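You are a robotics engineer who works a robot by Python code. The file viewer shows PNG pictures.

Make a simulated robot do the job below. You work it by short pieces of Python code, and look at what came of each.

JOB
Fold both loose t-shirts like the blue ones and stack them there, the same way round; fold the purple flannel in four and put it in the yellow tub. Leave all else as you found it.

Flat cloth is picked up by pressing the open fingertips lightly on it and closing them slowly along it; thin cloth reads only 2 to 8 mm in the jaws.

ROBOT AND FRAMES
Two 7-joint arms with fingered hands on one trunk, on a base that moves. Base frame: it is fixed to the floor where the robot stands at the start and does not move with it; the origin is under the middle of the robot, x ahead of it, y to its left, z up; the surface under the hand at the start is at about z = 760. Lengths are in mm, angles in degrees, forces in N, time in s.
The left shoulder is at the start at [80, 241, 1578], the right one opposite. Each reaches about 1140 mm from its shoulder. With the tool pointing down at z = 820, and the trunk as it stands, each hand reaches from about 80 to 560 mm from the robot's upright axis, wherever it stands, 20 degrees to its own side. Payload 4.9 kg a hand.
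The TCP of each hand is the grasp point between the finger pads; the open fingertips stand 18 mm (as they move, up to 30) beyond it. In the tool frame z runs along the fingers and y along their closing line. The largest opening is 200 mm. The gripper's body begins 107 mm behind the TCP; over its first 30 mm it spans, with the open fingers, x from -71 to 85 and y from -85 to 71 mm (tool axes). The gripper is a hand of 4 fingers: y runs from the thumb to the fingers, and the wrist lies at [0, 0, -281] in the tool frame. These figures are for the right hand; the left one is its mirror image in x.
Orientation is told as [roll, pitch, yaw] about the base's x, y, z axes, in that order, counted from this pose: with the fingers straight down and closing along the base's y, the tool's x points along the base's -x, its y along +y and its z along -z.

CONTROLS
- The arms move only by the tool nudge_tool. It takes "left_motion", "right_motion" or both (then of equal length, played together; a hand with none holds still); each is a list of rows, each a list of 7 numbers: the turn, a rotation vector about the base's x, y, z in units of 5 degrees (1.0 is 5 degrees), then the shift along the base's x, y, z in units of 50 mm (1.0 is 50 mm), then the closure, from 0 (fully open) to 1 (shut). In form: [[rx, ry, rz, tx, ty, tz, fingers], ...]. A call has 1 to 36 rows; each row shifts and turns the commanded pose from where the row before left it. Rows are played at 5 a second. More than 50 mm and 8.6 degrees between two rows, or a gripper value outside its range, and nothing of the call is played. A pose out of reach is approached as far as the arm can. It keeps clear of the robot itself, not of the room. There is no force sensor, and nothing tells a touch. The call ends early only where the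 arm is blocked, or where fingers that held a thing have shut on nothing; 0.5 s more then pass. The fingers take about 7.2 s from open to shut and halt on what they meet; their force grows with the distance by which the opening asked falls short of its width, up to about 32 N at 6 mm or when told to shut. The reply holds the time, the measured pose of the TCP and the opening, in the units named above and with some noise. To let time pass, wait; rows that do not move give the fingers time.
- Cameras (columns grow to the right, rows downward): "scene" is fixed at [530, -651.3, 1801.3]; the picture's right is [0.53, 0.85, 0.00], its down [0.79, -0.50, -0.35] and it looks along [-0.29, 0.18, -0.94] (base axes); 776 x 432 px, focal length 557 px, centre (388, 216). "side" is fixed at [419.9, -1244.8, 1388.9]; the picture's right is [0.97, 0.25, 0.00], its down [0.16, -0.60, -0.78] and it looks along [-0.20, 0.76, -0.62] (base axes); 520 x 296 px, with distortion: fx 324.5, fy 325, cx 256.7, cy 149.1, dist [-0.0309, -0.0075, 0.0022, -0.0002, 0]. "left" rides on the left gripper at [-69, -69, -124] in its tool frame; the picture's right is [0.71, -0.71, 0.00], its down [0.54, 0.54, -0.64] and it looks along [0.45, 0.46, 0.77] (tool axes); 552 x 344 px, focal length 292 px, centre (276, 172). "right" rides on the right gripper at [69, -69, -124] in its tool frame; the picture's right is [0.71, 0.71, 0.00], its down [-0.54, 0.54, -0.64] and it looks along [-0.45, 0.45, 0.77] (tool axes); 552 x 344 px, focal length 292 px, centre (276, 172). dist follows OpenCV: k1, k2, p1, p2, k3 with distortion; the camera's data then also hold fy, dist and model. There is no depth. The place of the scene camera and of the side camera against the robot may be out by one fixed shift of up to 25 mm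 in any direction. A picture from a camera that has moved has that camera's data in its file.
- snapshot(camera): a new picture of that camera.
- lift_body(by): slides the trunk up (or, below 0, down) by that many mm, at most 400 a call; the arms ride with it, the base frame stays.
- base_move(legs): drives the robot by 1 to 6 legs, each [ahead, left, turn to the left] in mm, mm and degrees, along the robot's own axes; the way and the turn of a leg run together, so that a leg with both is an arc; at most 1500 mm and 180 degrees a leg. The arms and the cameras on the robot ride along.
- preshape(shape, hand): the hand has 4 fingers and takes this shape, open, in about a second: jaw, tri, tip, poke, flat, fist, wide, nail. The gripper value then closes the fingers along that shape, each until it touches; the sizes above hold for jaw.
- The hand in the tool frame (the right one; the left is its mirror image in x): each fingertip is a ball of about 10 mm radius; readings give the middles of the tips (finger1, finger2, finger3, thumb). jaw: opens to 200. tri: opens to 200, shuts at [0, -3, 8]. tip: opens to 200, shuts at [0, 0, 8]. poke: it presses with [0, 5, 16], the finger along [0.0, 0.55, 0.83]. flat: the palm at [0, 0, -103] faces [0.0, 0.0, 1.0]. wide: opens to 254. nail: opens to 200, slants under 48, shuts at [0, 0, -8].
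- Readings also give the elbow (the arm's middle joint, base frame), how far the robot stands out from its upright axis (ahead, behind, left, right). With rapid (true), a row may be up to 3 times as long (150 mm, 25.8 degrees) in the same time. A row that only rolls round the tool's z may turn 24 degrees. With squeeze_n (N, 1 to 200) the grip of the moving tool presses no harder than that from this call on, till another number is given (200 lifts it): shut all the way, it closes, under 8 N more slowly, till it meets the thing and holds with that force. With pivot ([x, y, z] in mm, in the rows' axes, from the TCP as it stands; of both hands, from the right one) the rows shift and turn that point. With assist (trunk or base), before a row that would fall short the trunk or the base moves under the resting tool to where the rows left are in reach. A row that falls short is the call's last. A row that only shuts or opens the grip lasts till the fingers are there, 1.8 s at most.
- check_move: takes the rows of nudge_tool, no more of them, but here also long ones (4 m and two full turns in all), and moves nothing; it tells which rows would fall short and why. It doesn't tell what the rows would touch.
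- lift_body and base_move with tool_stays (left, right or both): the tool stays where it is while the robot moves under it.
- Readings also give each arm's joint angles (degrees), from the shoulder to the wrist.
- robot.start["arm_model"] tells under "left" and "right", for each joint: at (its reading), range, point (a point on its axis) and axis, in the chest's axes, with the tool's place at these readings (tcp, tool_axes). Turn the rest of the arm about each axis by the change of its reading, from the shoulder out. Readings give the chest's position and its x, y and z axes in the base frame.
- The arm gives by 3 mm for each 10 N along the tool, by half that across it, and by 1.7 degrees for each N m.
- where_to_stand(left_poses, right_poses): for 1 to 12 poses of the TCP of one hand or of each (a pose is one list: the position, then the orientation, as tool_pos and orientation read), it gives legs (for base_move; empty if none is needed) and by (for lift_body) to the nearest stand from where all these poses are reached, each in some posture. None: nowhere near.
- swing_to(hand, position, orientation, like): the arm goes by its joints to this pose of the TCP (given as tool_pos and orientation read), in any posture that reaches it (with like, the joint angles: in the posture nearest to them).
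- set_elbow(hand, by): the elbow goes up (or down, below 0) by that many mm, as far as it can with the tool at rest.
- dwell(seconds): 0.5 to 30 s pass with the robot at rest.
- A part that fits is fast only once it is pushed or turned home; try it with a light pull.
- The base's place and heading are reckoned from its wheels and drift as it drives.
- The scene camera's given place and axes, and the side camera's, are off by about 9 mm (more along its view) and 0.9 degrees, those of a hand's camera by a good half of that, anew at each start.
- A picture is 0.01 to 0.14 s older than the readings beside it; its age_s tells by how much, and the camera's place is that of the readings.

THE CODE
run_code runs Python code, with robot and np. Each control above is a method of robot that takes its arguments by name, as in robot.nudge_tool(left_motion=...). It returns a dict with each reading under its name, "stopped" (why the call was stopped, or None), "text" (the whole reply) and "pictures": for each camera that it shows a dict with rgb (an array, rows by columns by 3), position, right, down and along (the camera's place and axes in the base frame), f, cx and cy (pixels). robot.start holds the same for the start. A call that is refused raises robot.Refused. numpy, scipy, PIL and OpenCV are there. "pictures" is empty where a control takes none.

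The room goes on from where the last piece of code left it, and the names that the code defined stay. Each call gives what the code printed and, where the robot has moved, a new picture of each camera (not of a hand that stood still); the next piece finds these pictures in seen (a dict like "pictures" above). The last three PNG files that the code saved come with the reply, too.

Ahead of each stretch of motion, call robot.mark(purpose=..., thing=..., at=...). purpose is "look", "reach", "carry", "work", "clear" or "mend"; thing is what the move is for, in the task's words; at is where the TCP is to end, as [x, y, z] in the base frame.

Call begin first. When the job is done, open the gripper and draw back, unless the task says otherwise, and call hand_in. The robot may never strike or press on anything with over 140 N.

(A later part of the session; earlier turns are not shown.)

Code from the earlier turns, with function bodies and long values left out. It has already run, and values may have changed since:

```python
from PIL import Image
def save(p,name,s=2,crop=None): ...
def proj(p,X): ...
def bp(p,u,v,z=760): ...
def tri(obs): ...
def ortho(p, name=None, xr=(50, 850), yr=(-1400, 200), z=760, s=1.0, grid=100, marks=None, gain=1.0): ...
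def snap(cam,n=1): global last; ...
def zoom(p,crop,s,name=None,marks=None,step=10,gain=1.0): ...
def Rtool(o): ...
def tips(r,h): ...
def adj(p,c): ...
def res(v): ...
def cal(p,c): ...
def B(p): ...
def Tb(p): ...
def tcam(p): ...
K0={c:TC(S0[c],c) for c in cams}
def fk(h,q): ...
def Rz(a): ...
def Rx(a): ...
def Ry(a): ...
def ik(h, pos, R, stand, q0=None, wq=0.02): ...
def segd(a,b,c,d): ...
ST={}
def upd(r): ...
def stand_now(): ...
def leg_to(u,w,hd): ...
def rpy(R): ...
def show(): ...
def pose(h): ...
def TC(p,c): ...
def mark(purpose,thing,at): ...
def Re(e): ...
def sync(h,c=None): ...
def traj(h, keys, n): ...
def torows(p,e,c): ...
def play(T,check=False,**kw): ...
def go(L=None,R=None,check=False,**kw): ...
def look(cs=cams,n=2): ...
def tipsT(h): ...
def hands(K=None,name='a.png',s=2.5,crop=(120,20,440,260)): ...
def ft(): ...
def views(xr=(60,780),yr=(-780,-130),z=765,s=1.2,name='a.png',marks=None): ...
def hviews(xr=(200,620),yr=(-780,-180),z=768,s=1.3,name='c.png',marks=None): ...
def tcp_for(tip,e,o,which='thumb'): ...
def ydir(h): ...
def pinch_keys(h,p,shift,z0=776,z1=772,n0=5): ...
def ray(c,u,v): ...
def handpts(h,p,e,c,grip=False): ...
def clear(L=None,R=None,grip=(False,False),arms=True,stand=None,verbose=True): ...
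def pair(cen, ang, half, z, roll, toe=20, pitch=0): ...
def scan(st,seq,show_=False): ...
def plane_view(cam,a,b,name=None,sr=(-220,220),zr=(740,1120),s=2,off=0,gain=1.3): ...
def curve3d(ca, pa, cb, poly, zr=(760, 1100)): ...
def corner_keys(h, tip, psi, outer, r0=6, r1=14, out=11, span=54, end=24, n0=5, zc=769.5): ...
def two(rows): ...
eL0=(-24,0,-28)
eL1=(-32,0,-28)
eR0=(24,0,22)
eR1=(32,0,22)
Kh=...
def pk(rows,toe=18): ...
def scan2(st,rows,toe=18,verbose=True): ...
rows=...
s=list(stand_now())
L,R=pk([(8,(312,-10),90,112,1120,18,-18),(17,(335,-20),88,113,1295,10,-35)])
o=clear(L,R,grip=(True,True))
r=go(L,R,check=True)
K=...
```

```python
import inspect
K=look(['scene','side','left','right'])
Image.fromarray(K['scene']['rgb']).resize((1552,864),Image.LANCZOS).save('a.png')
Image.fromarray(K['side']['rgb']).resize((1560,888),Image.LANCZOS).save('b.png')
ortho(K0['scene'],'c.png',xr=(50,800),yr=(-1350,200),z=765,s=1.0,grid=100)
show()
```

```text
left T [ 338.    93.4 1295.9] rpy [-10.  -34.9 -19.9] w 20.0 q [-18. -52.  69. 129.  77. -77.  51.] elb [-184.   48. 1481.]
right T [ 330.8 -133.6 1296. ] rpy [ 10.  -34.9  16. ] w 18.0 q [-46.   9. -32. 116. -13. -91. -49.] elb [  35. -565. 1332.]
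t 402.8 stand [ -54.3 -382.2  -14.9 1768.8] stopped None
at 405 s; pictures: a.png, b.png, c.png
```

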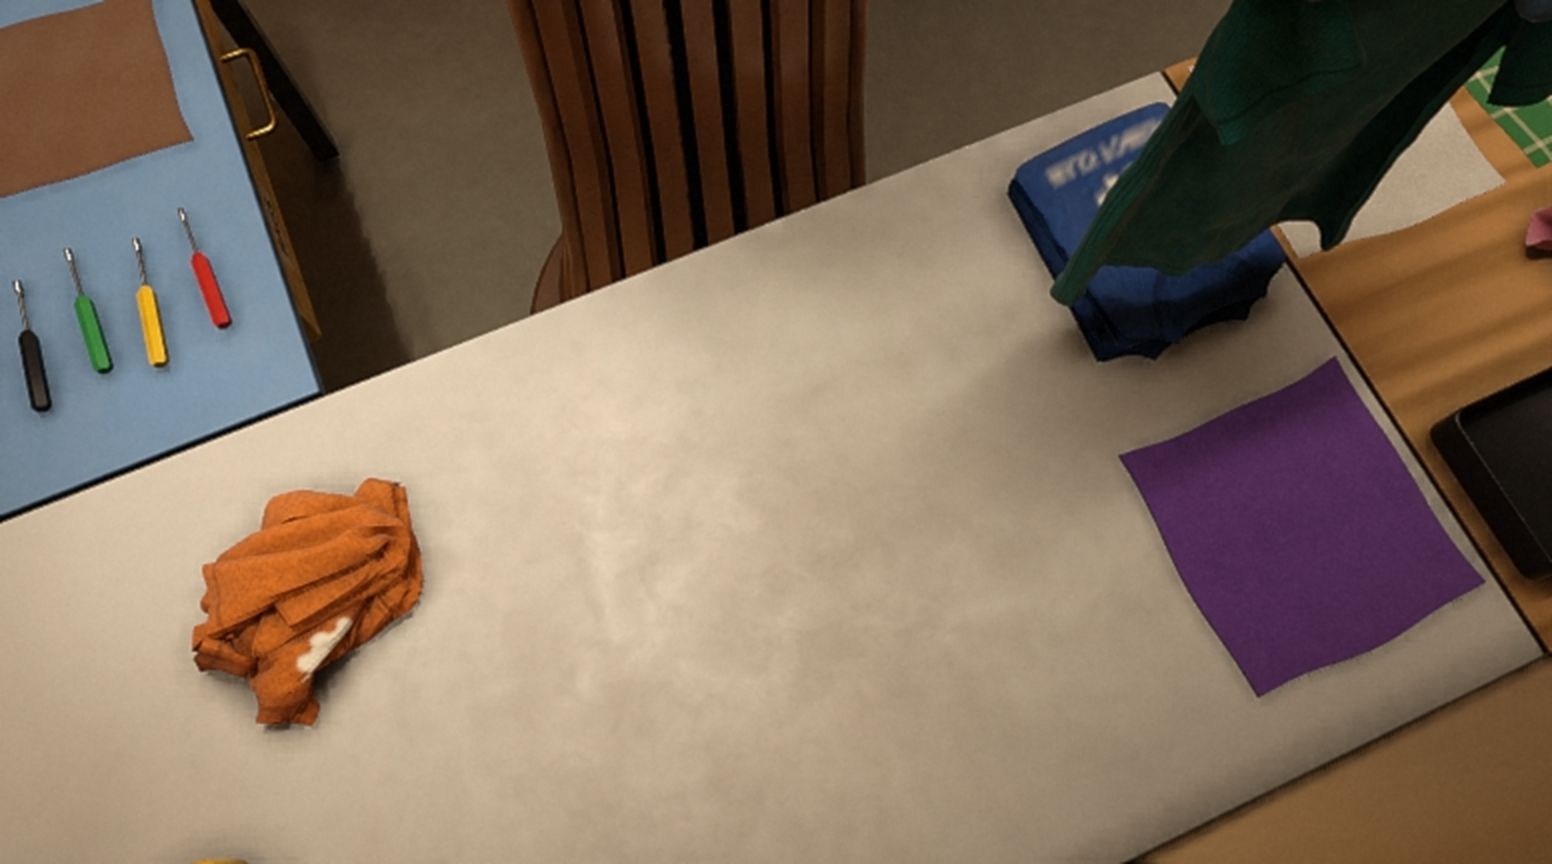

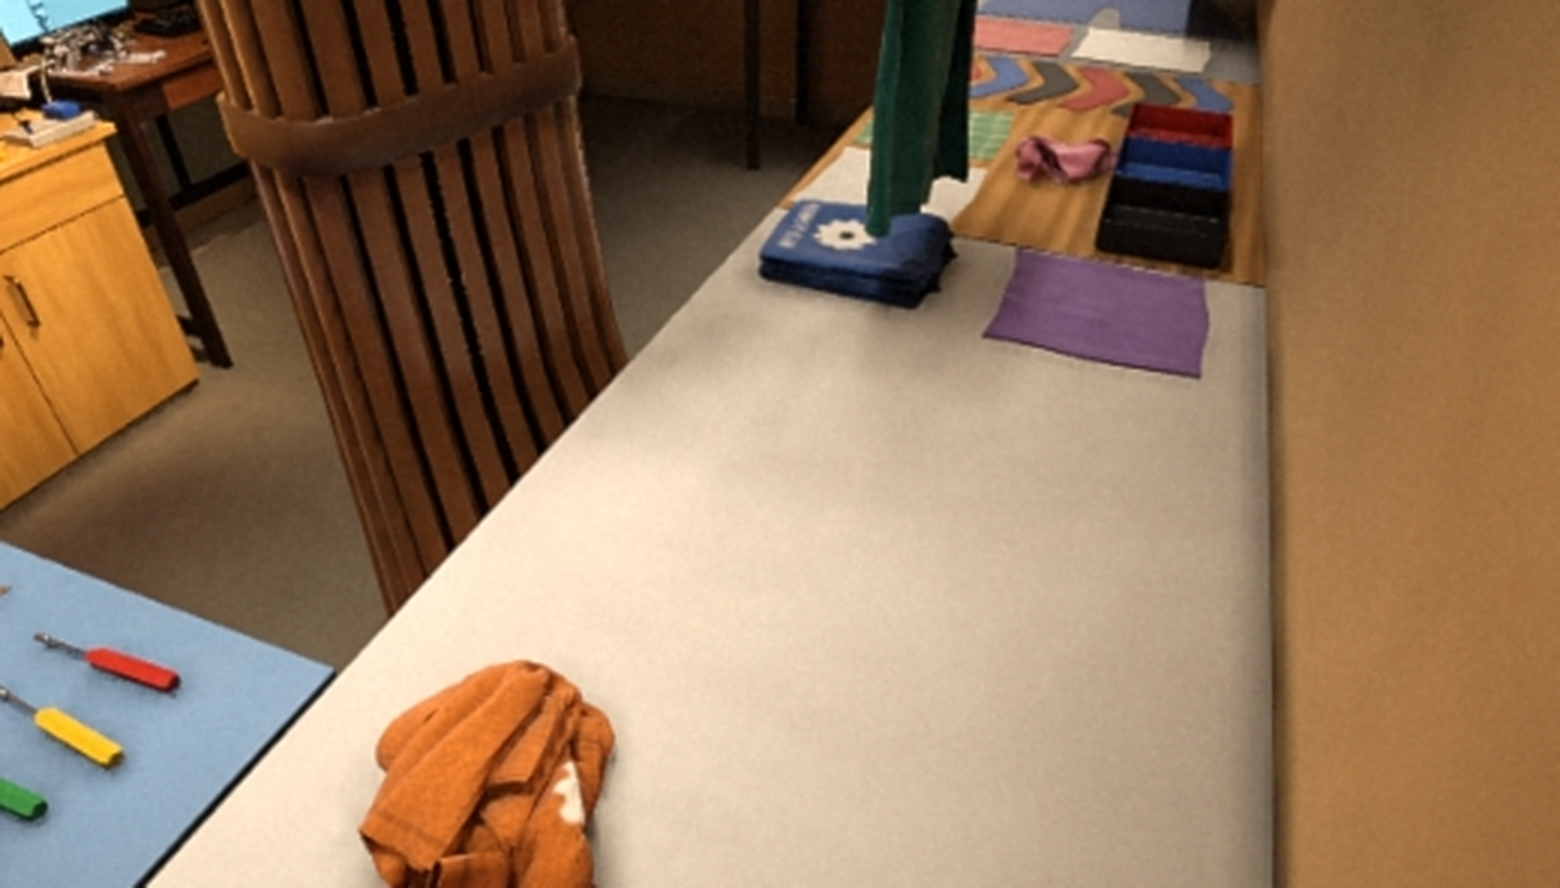

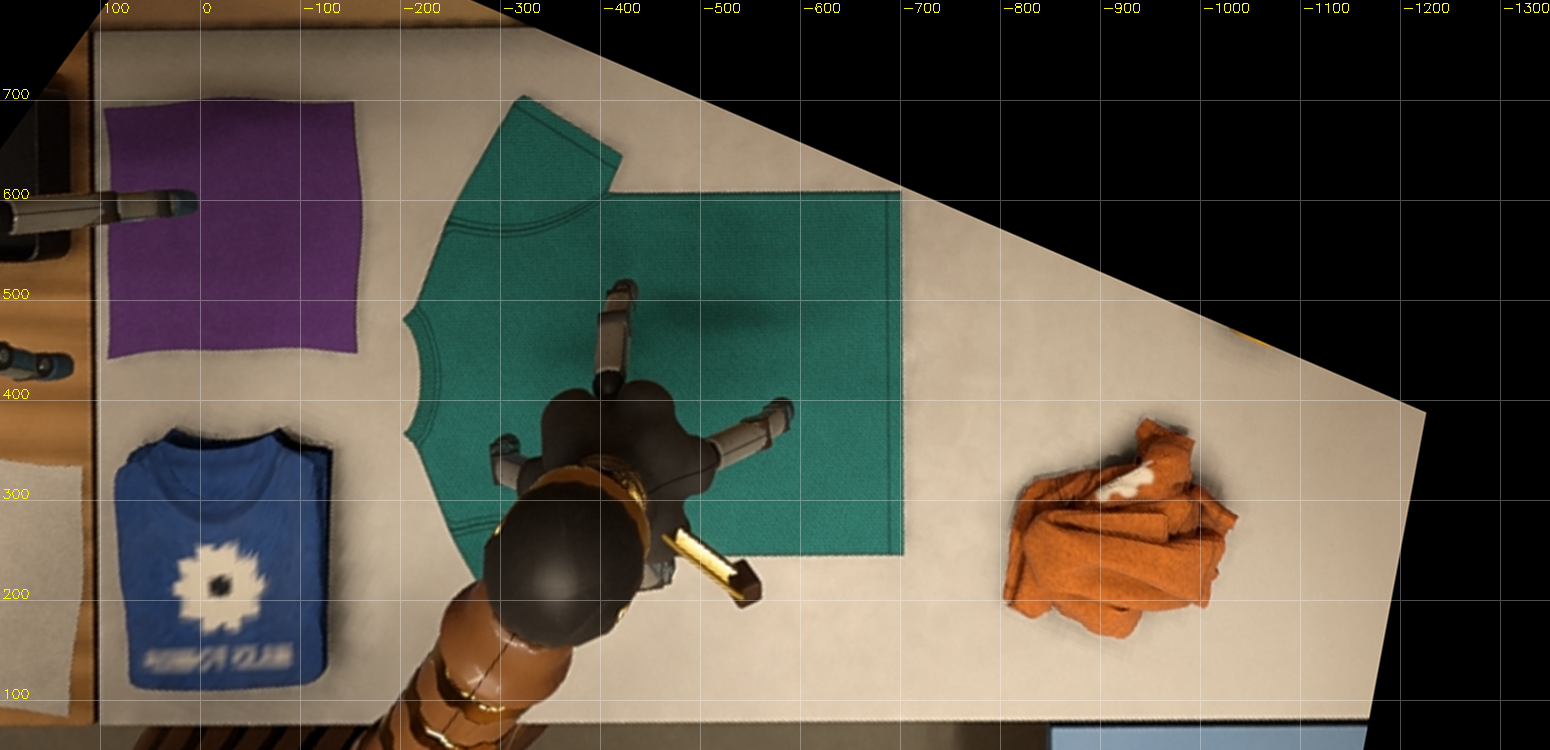

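```python
L,R=pk([(12,(385,-330),45,113,1295,8,-38),(24,(352,-700),0,113,1265,8,-38)])
o=clear(L,R,grip=(True,True))
if o[:,1].min()>3 and o[:,4:6].max()<5:
    mark('mend','green t-shirt',(352,-700,1265))
    r=go(L,R)
    K=look(['scene','side'])
    Image.fromarray(K['scene']['rgb']).resize((1552,864),Image.LANCZOS).save('a.png')
    Image.fromarray(K['side']['rgb']).resize((1560,888),Image.LANCZOS).save('b.png')
```

```text
gap [138 137 136 134 132 131 131 132 134 136 137 137 135 130 126 121 118 117 117 120  87  76  67  62  60]
zmin 1176.0 1176.0
ikerr 41.4 0.0 L j6 -114.0 -77.0 j7 12.0 55.0 R j6 -101.0 -91.0 j7 -48.0 -14.0
at 405 s; pictures: none, as the robot has not moved
```

```python
print(o[:,4].round())
r=go(L,R,check=True)
scan2(stand_now(),[(12,(385,-330),45,113,1295,8,-38),(18,(370,-520),20,113,1280,8,-38),(24,(352,-700),0,113,1265,8,-38),(30,(352,-690),0,113,1215,8,-36),(33,(352,-470),0,113,1020,10,-20),(36,(352,-245),0,113,790,14,0)])
print(robot.start['arm_model']['left'])
```

```text
[ 0.  0.  0.  0.  0.  0.  0.  0.  0.  0.  0.  0.  0.  0.  0.  0.  0.  0. 19. 41.  0.  0.  0.  0.  0.]
left max step mm/deg 50.2 5.0 rows 24
right max step mm/deg 33.2 5.0 rows 24
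every row is in reach
left fingertips at the last pose, as now bent (base frame): [[325.0, -846.0, 1332.0], [373.0, -767.0, 1262.0], [403.0, -682.0, 1190.0], [353.0, -755.0, 1264.0]]
right fingertips at the last pose, as now bent (base frame): [[129.0, -646.0, 1190.0], [159.0, -730.0, 1264.0], [160.0, -824.0, 1332.0], [137.0, -736.0, 1262.0]]
l    0 [-58 -34  66 131  63 -86  54] elb [  54   64 1387]  r    0 [ -42  -13  -27  135  -42 -101  -30] elb [-103 -650 1326]  
l    0 [ -55    5   55  117   37 -112   32] elb [ 142 -222 1326]  r    0 [ -36  -25  -21  141  -47 -102  -18] elb [-182 -678 1347]  
l    0 [ -53   26   40   90   24 -109   19] elb [ 196 -369 1380]  r    0 [-27 -31  -8 143 -43 -99 -14] elb [-229 -673 1366]  
l    0 [ -53   24   40   87   23 -105   16] elb [ 191 -354 1372]  r    0 [-26 -32  -8 138 -40 -94  -9] elb [-238 -673 1370]  
l    0 [-48   8  42  82  15 -98   2] elb [ 157 -244 1331]  r    0 [-25 -21 -27 107 -31 -84  18] elb [-165 -642 1339]  
l    0 [-19  16  38  39 -16 -66 -12] elb [ 230 -235 1348]  r    0 [-54  10 -31  45  -8 -46  57] elb [  42 -548 1336]  
{'at': [-35.53, 21.28, 2.3, 91.49, -0.88, -112.68, 123.02], 'range': [[-107.0, 107.0], [-66.0, 124.0], [-147.0, 147.0], [2.0, 147.0], [-164.0, 164.0], [-115.0, 115.0], [-172.0, 172.0]], 'point': [[75.5, 243.8, 110.2], [75.7, 243.6, -0.1], [115.7, 215.1, -124.9], [241.3, 127.6, -401.1], [356.4, 51.9, -387.8], [573.1, -89.0, -278.4], [573.4, -89.2, -348.4]], 'axis': [[-0.0027, 0.0017, 1.0], [-0.5811, -0.8139, -0.0002], [-0.2979, 0.2125, 0.9306], [-0.5502, -0.8349, 0.0145], [-0.7721, 0.5021, -0.3897], [-0.5453, -0.8383, 0.0003], [-0.0035, 0.0026, 1.0]], 'slides': [False, False, False, False, False, False, False], 'tcp': [574.1, -89.7, -559.1], 'tool_axes': [[-1.0, 0.0004, -0.0035], [0.0004, 1.0, -0.0026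], [0.0035, -0.0026, -1.0]]}
at 405 s; pictures: scene, side
```

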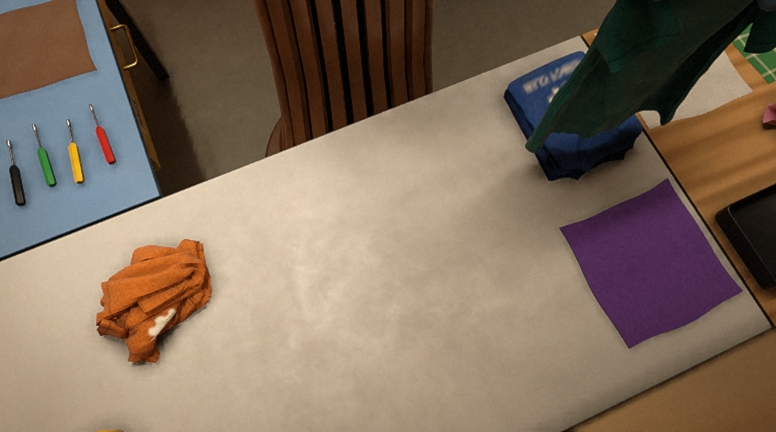

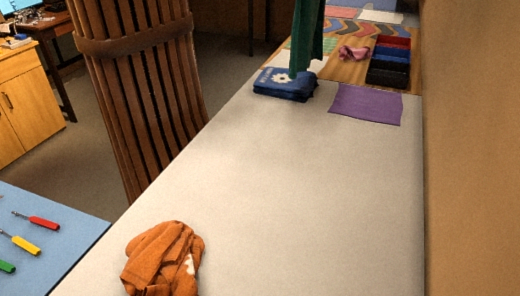

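```python
L,R=pk([(14,(385,-330),45,113,1295,8,-39),(28,(352,-700),0,113,1265,8,-39)])
mark('mend','green t-shirt',(352,-700,1265))
r=go(L,R)
K=look(['scene','side'])
Image.fromarray(K['scene']['rgb']).resize((1552,864),Image.LANCZOS).save('a.png')
Image.fromarray(K['side']['rgb']).resize((1560,888),Image.LANCZOS).save('b.png')
```

```text
left max step mm/deg 43.0 4.3 rows 28
right max step mm/deg 28.4 4.3 rows 28
left err [-1.   1.   0.7]
right err [-0.7 -0.5  1.1]
left T [ 464.  -699.  1265.7] rpy [  -7.5  -38.8 -108.1] w 20.0 q [ -58.   28.   48.   90.   20. -110.   15.] elb [ 182. -387. 1388.]
right T [ 238.3 -700.5 1266.1] rpy [  7.9 -39.4 -72.1] w 18.4 q [-26. -31.  -9. 143. -44. -99. -15.] elb [-234. -667. 1364.]
t 412.6 stand [ -54.3 -382.2  -14.9 1768.5] stopped None
at 414 s; pictures: scene, right, left, side, a.png, b.png
```

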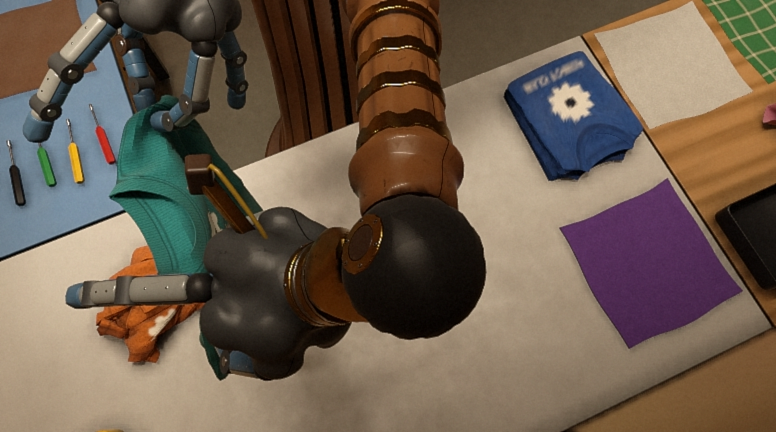

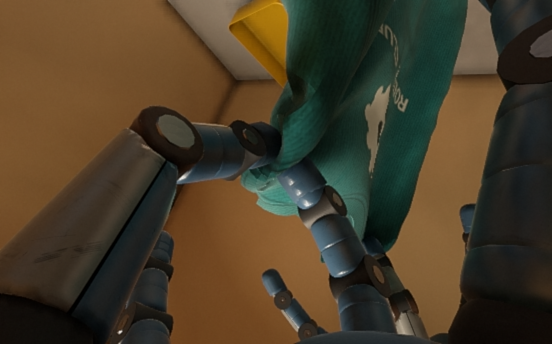

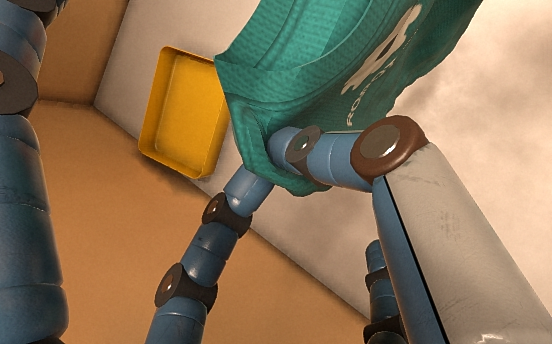

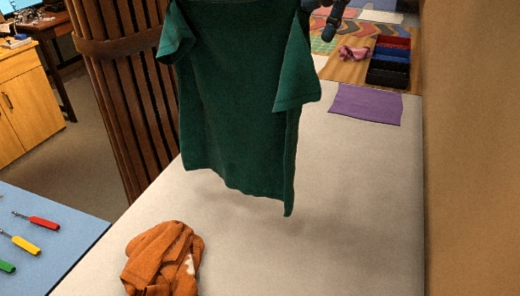

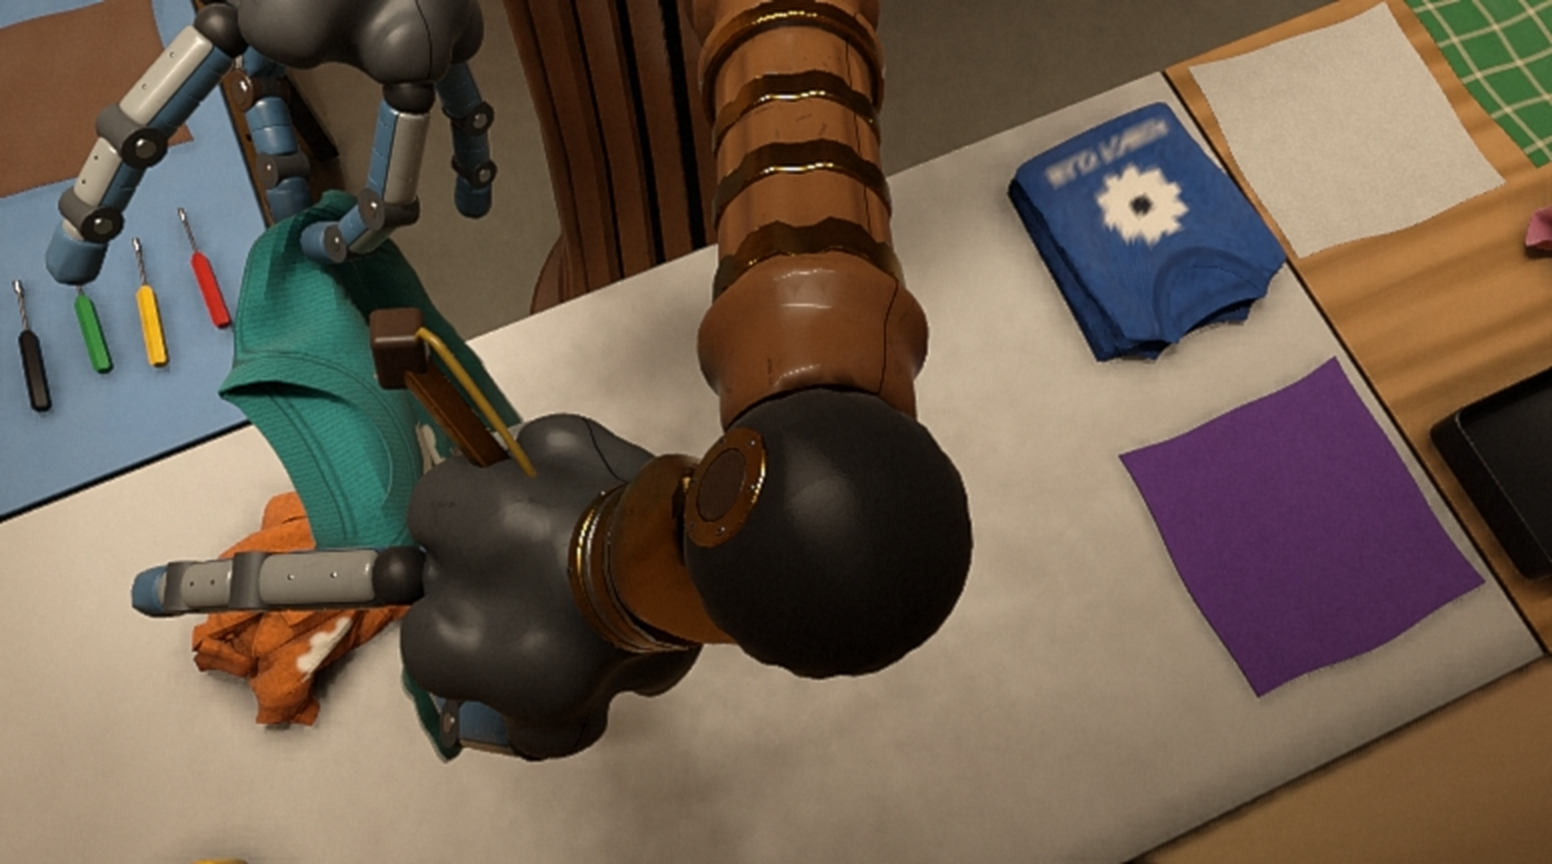

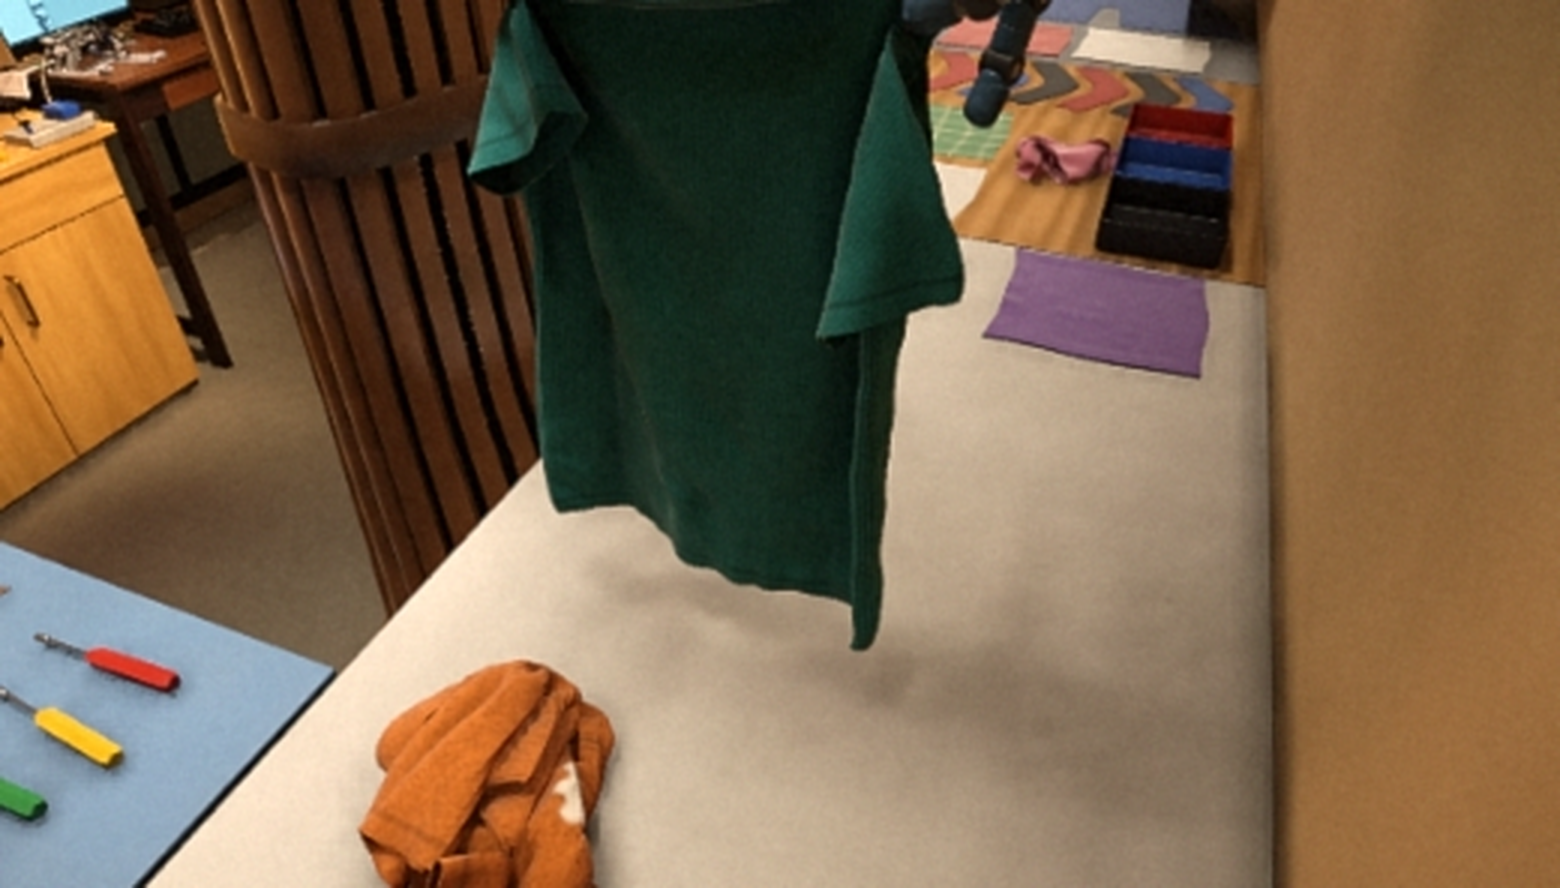

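```python
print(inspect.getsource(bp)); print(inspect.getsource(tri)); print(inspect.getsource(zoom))
for z in (775,790,805):
    print(z,[bp(K['side'],(x/3,y/3),z).round().tolist() for x,y in [(557,511),(630,505),(680,560),(760,587),(850,603),(862,650),(880,620)]])
KK=look(['left','right'])
Image.fromarray(np.hstack([zoom(KK['left'],(200,0,552,220),2.2,gain=1.5),zoom(KK['right'],(200,0,552,220),2.2,gain=2)])).save('a.png')
```

```text
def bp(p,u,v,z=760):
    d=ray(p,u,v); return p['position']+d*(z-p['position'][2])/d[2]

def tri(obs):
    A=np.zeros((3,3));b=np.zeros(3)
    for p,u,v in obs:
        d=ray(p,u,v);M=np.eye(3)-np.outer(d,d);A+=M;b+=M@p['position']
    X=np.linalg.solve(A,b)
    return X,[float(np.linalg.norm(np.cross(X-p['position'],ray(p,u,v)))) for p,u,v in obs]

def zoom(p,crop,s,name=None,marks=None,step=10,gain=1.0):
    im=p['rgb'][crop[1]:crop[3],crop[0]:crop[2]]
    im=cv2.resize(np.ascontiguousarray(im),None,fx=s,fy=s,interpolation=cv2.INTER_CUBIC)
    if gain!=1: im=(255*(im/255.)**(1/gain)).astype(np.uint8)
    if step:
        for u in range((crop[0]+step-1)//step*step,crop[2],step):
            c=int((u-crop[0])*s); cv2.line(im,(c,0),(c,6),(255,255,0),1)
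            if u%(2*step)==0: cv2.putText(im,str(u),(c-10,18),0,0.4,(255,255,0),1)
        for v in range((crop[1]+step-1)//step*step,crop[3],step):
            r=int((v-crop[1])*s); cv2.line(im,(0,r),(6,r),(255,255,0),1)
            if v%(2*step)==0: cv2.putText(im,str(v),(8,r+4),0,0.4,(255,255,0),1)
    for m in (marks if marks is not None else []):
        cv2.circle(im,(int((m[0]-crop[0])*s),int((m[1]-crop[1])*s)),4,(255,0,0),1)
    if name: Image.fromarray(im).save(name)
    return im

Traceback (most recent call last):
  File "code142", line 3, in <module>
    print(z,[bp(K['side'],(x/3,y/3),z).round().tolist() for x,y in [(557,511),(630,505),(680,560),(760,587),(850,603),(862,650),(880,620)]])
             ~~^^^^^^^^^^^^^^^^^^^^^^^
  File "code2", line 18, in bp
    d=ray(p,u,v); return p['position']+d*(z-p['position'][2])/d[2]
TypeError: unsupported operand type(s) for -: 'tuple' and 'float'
at 414 s; pictures: none, as the robot has not moved
```

```python
for z in (775,790,805):
    print(z,[bp(K['side'],x/3,y/3,z).round().tolist() for x,y in [(557,511),(630,505),(680,560),(760,587),(850,603),(862,650),(880,620)]])
KK=look(['left','right'])
Image.fromarray(np.hstack([zoom(KK['left'],(200,0,552,220),2.2,gain=1.5),zoom(KK['right'],(200,0,552,220),2.2,gain=2)])).save('a.png')
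```

```text
775 [[147.0, -632.0, 775.0], [206.0, -599.0, 775.0], [283.0, -648.0, 775.0], [361.0, -652.0, 775.0], [438.0, -641.0, 775.0], [463.0, -685.0, 775.0], [467.0, -649.0, 775.0]]
790 [[158.0, -646.0, 790.0], [216.0, -614.0, 790.0], [290.0, -661.0, 790.0], [366.0, -665.0, 790.0], [442.0, -654.0, 790.0], [466.0, -697.0, 790.0], [470.0, -663.0, 790.0]]
805 [[169.0, -660.0, 805.0], [225.0, -628.0, 805.0], [298.0, -674.0, 805.0], [372.0, -678.0, 805.0], [446.0, -668.0, 805.0], [469.0, -710.0, 805.0], [473.0, -676.0, 805.0]]
at 414 s; pictures: a.png
```

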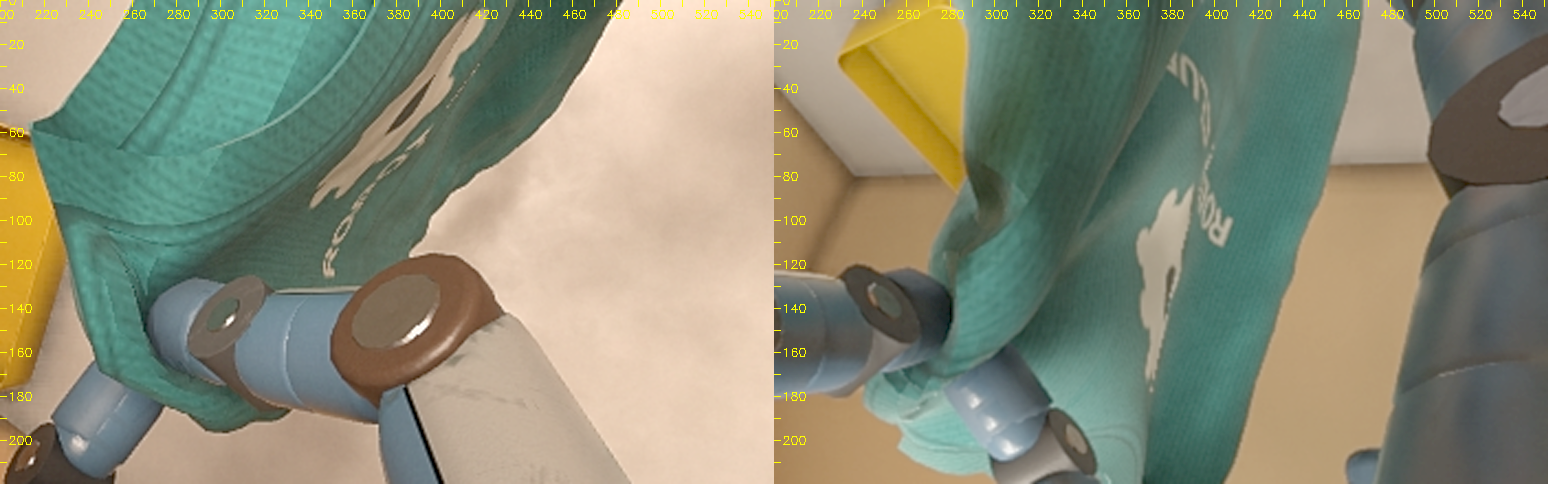

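```python
L,R=pk([(4,(385,-705),0,113,1250,8,-39),(9,(378,-680),2,113,1195,8,-35),(20,(362,-480),4,113,1010,10,-20)])
def dz(Ks,ds): return [(k[0],k[1]+np.array([0,0,d]),k[2],k[3]) for k,d in zip(Ks,ds)]
L=dz(L,[0,-5,-25]); R=dz(R,[0,5,25])
o=clear(L,R,grip=(True,True))
r=go(L,R,check=True)
if o[:,1].min()>3 and 'every row' in r['text']:
    mark('mend','green t-shirt',(362,-480,1010))
    r=go(L,R)
    K=look(['scene','side'])
    Image.fromarray(K['scene']['rgb']).resize((1552,864),Image.LANCZOS).save('a.png')
    Image.fromarray(K['side']['rgb']).resize((1560,888),Image.LANCZOS).save('b.png')
```

```text
gap [73 70 64 58 54 55 58 61 64 66 67 67 65 63 59 55 50 46 43 40 39]
zmin 927.0 977.0
ikerr 0.0 0.0 L j6 -110.0 -92.0 j7 1.0 15.0 R j6 -99.0 -83.0 j7 -15.0 10.0
left max step mm/deg 36.0 1.9 rows 20
right max step mm/deg 32.1 1.9 rows 20
every row is in reach
left fingertips at the last pose, as now bent (base frame): [[365.0, -639.0, 1019.0], [414.0, -539.0, 982.0], [445.0, -437.0, 941.0], [393.0, -531.0, 984.0]]
right fingertips at the last pose, as now bent (base frame): [[157.0, -419.0, 991.0], [197.0, -518.0, 1034.0], [210.0, -629.0, 1070.0], [176.0, -526.0, 1031.0]]
left max step mm/deg 36.0 1.9 rows 20
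right max step mm/deg 32.1 1.9 rows 20
left err [-0.8  0.4  0.7]
right err [-0.5 -0.2  0.8]
left T [ 474.  -471.8  985.7] rpy [  -9.5  -19.9 -104.1] w 20.0 q [-52.  11.  50.  76.  12. -92.   2.] elb [ 158. -262. 1336.]
right T [ 248.8 -488.1 1035.8] rpy [  9.9 -20.2 -67.9] w 18.4 q [-25. -23. -23. 110. -30. -83.  10.] elb [-180. -645. 1342.]
t 418.8 stand [ -54.3 -382.2  -14.9 1769.1] stopped None
at 419 s; pictures: scene, right, left, side, a.png, b.png
```

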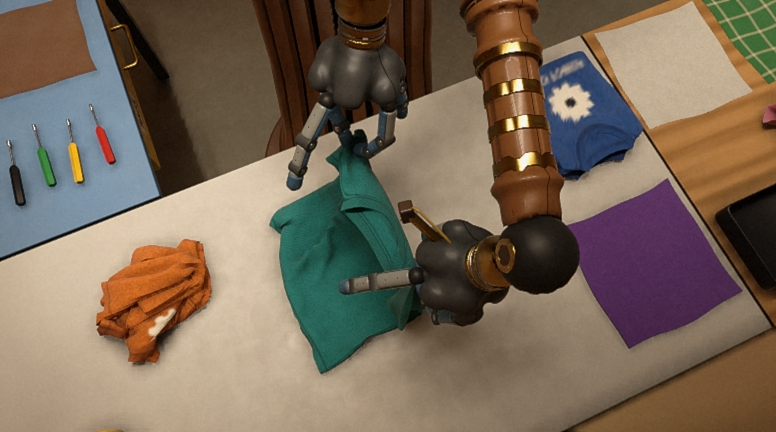

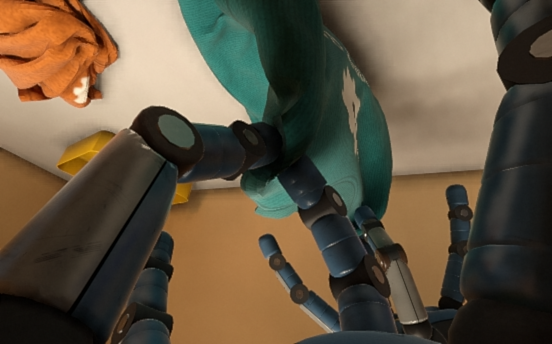

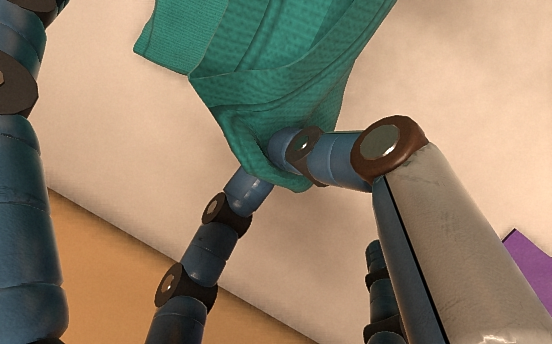

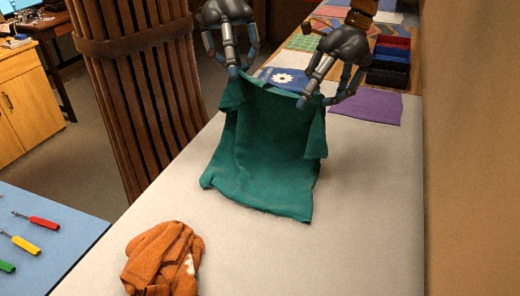

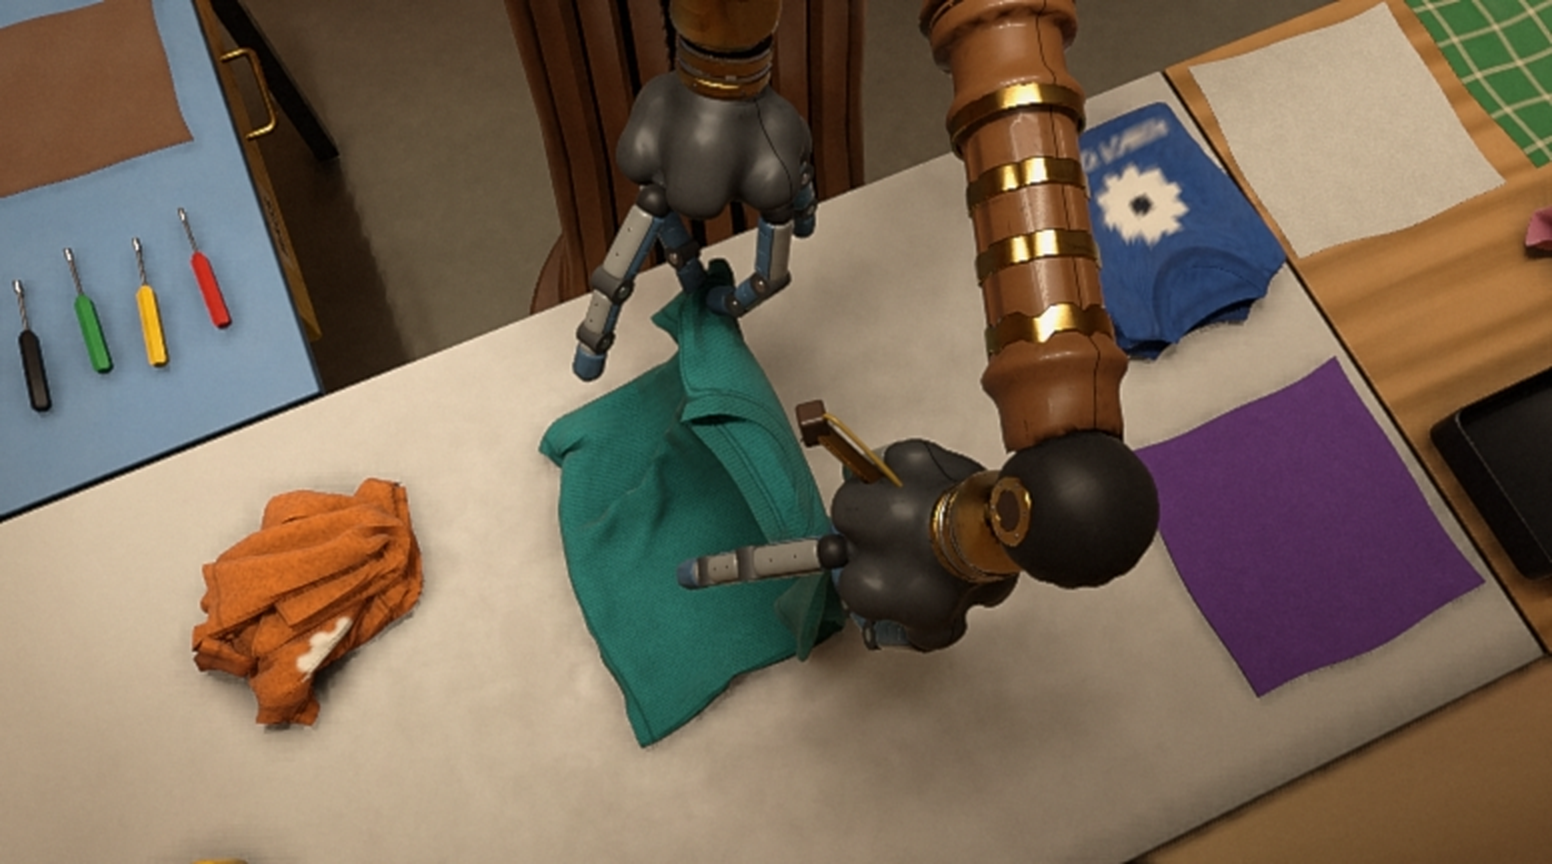

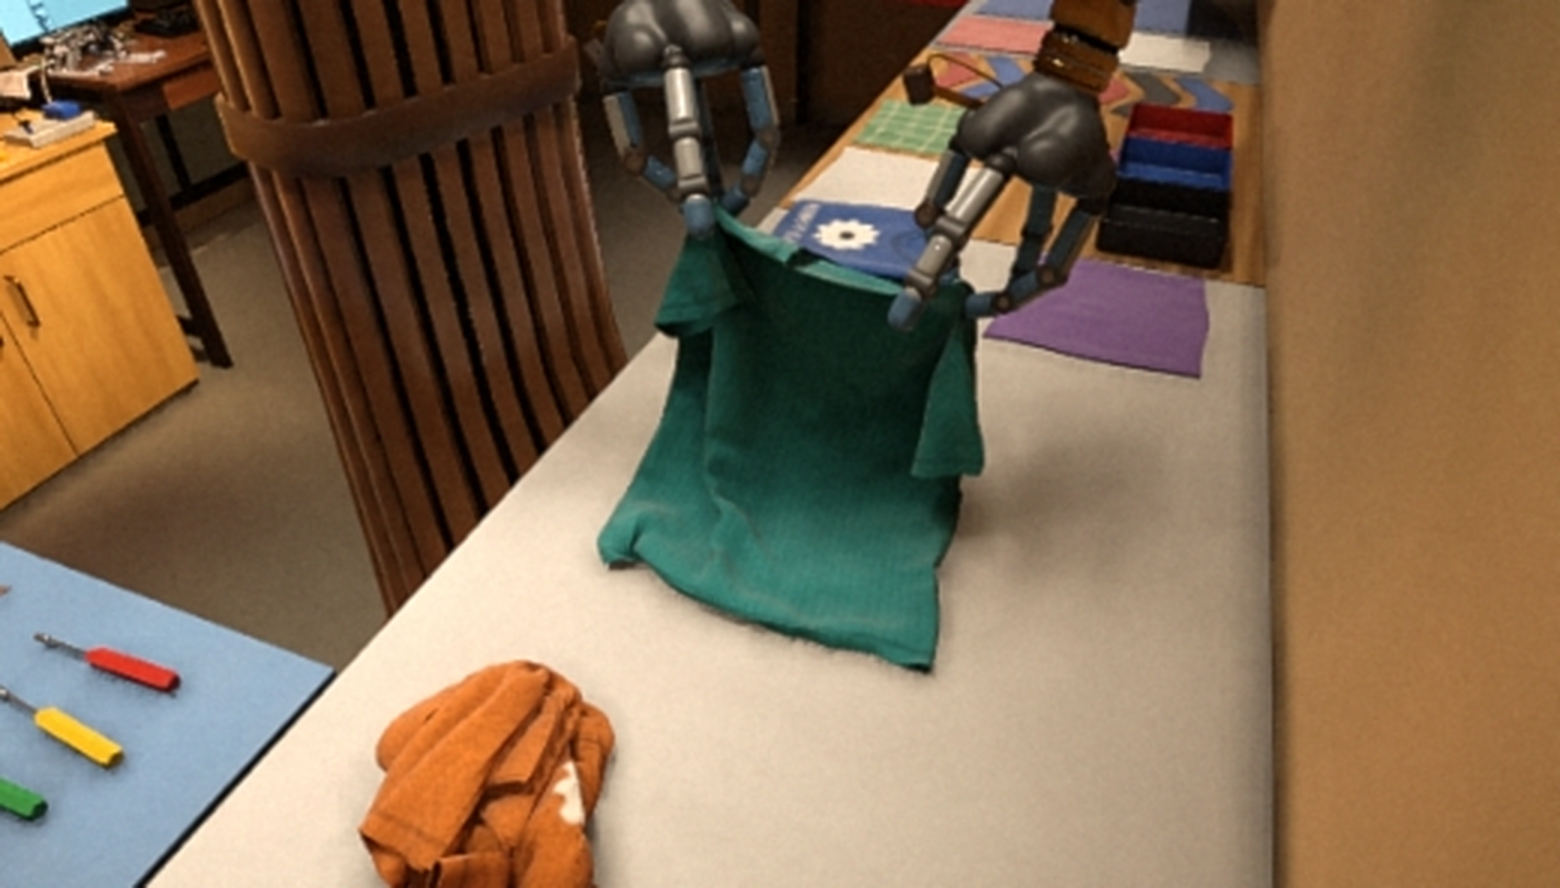

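```python
S,D=K['scene'],K['side']
print(tri([(S,775/2,605/2),(D,912/3,475/3)]),tri([(S,803/2,660/2),(D,983/3,472/3)]),tri([(S,654/2,318/2),(D,657/3,325/3)]))
print(bp(S,643/2,745/2,765),bp(S,540/2,445/2,775),bp(S,843/2,625/2,770))
Image.fromarray(np.hstack([zoom(S,(250,110,450,390),3.2,gain=1.4),zoom(D,(190,50,350,230),280*3.2/180,gain=1.6)[:896]])).save('a.png')
```

```text
(array([ 456.9, -524.5,  830.1]), [2.180950853702463, 2.180950853702468]) (array([ 514.8, -522.5,  850.8]), [0.46419142532531293, 0.4641914253253927]) (array([ 211. , -528.3,  932.7]), [0.5053427978918047, 0.5053427978918204])
[ 516.6 -678.1  765. ] [ 217.1 -667.7  775. ] [ 490.8 -470.4  770. ]
at 419 s; pictures: a.png
```

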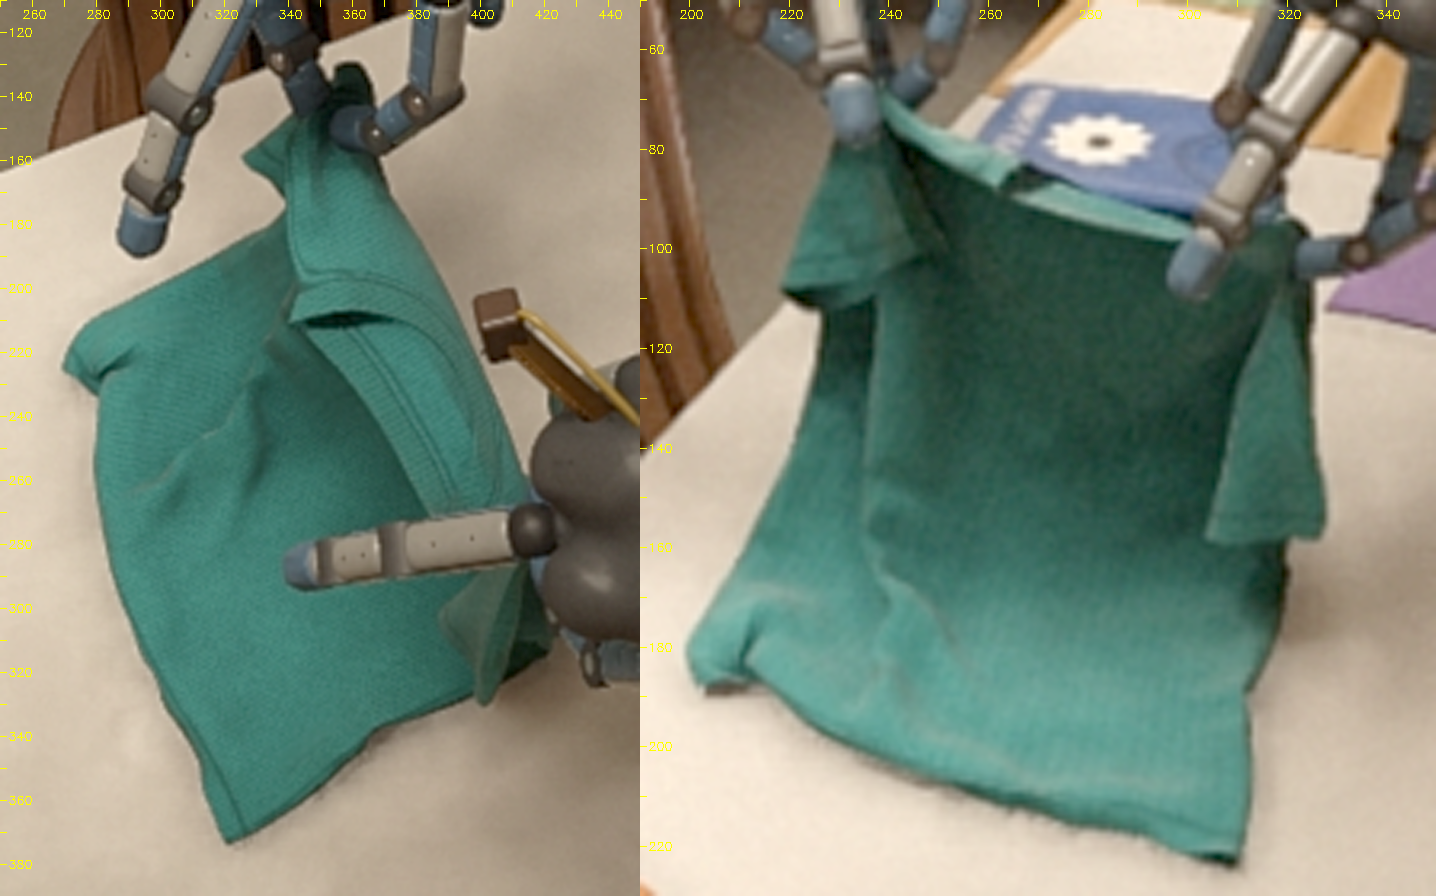

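```python
L=[(5,(533,-425,940),(-9,-14,-104),None),(10,(492,-345,868),(-10,-6,-104),None),(14,(452,-285,828),(-12,0,-104),None),(19,(470,-215,800),(-14,4,-104),None)]
R=[(5,(312,-442,1005),(10,-14,-68),None),(10,(270,-365,950),(10,-5,-68),None),(14,(228,-305,890),(12,2,-68),None),(19,(246,-232,813),(14,9,-68),None)]
o=clear(L,R,grip=(True,True))
r=go(L,R,check=True)
for a,b in zip(L,R): print(np.linalg.norm(np.array(a[1])-b[1]).round())
```

```text
gap [40 35 25 15  9  7  8  9 12 14 17 22 31 40 49 60 74 87 87 87]
zmin 774.0 777.0
ikerr 0.0 0.0 L j6 -92.0 -67.0 j7 -10.0 1.0 R j6 -83.0 -43.0 j7 10.0 41.0
left max step mm/deg 25.5 1.7 rows 19
right max step mm/deg 28.4 1.9 rows 19
every row is in reach
left fingertips at the last pose, as now bent (base frame): [[393.0, -387.0, 787.0], [444.0, -282.0, 797.0], [477.0, -173.0, 803.0], [423.0, -275.0, 800.0]]
right fingertips at the last pose, as now bent (base frame): [[186.0, -157.0, 826.0], [228.0, -263.0, 814.0], [242.0, -377.0, 790.0], [207.0, -269.0, 808.0]]
231.0
238.0
233.0
225.0
at 419 s; pictures: scene, side
```

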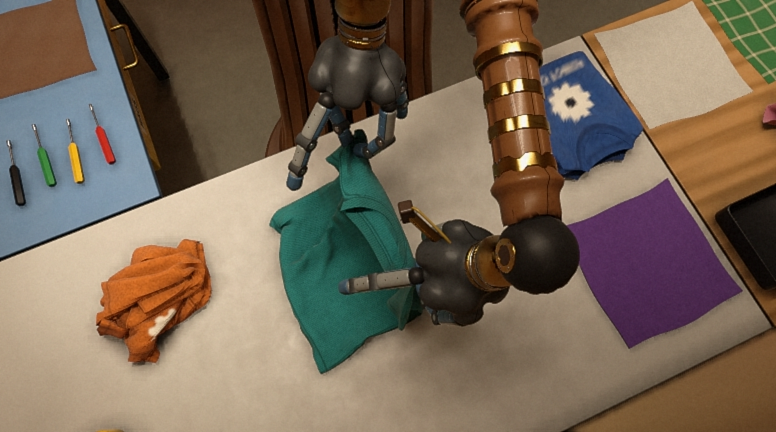

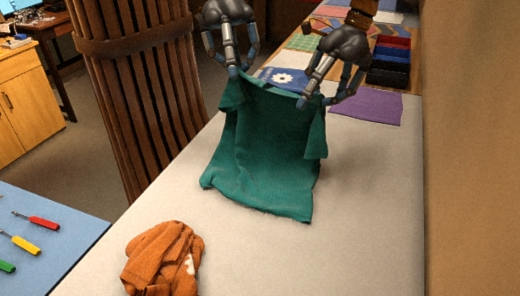

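```python
L=[(5,(533,-425,940),(-15,-14,-104),None),(10,(490,-345,868),(-15,-6,-104),None),(14,(450,-285,828),(-15,0,-104),None),(19,(470,-215,800),(-14,4,-104),None)]
R=[(5,(312,-442,1000),(13,-14,-68),None),(10,(274,-362,942),(13,-5,-68),None),(14,(230,-302,888),(13,2,-68),None),(19,(245,-232,813),(14,9,-68),None)]
o=clear(L,R,grip=(True,True))
if o[:,1].min()>8:
    mark('mend','green t-shirt',(358,-224,806))
    r=go(L,R)
    K=look(['scene','side'])
    Image.fromarray(K['scene']['rgb']).resize((1552,864),Image.LANCZOS).save('a.png')
    Image.fromarray(K['side']['rgb']).resize((1560,888),Image.LANCZOS).save('b.png')
```

```text
gap [40 35 26 23 27 31 32 33 33 35 38 43 49 54 59 67 80 89 88 88]
zmin 774.0 777.0
ikerr 0.0 0.0 L j6 -92.0 -67.0 j7 -9.0 1.0 R j6 -83.0 -43.0 j7 10.0 41.0
left max step mm/deg 25.7 2.1 rows 19
right max step mm/deg 27.3 1.9 rows 19
left err [-1.2  0.7  0.7]
right err [-0.4  0.5  1. ]
left T [ 468.8 -214.3  800.7] rpy [ -13.8    4.2 -104.1] w 20.0 q [-25.  15.  48.  44. -21. -68.  -9.] elb [ 213. -239. 1344.]
right T [ 244.6 -231.5  814. ] rpy [ 13.9   8.7 -68.3] w 15.6 q [-32.   5. -44.  56.   2. -44.  40.] elb [  19. -587. 1326.]
t 424.4 stand [ -54.3 -382.2  -14.9 1768.6] stopped None
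at 425 s; pictures: scene, right, left, side, a.png, b.png
```

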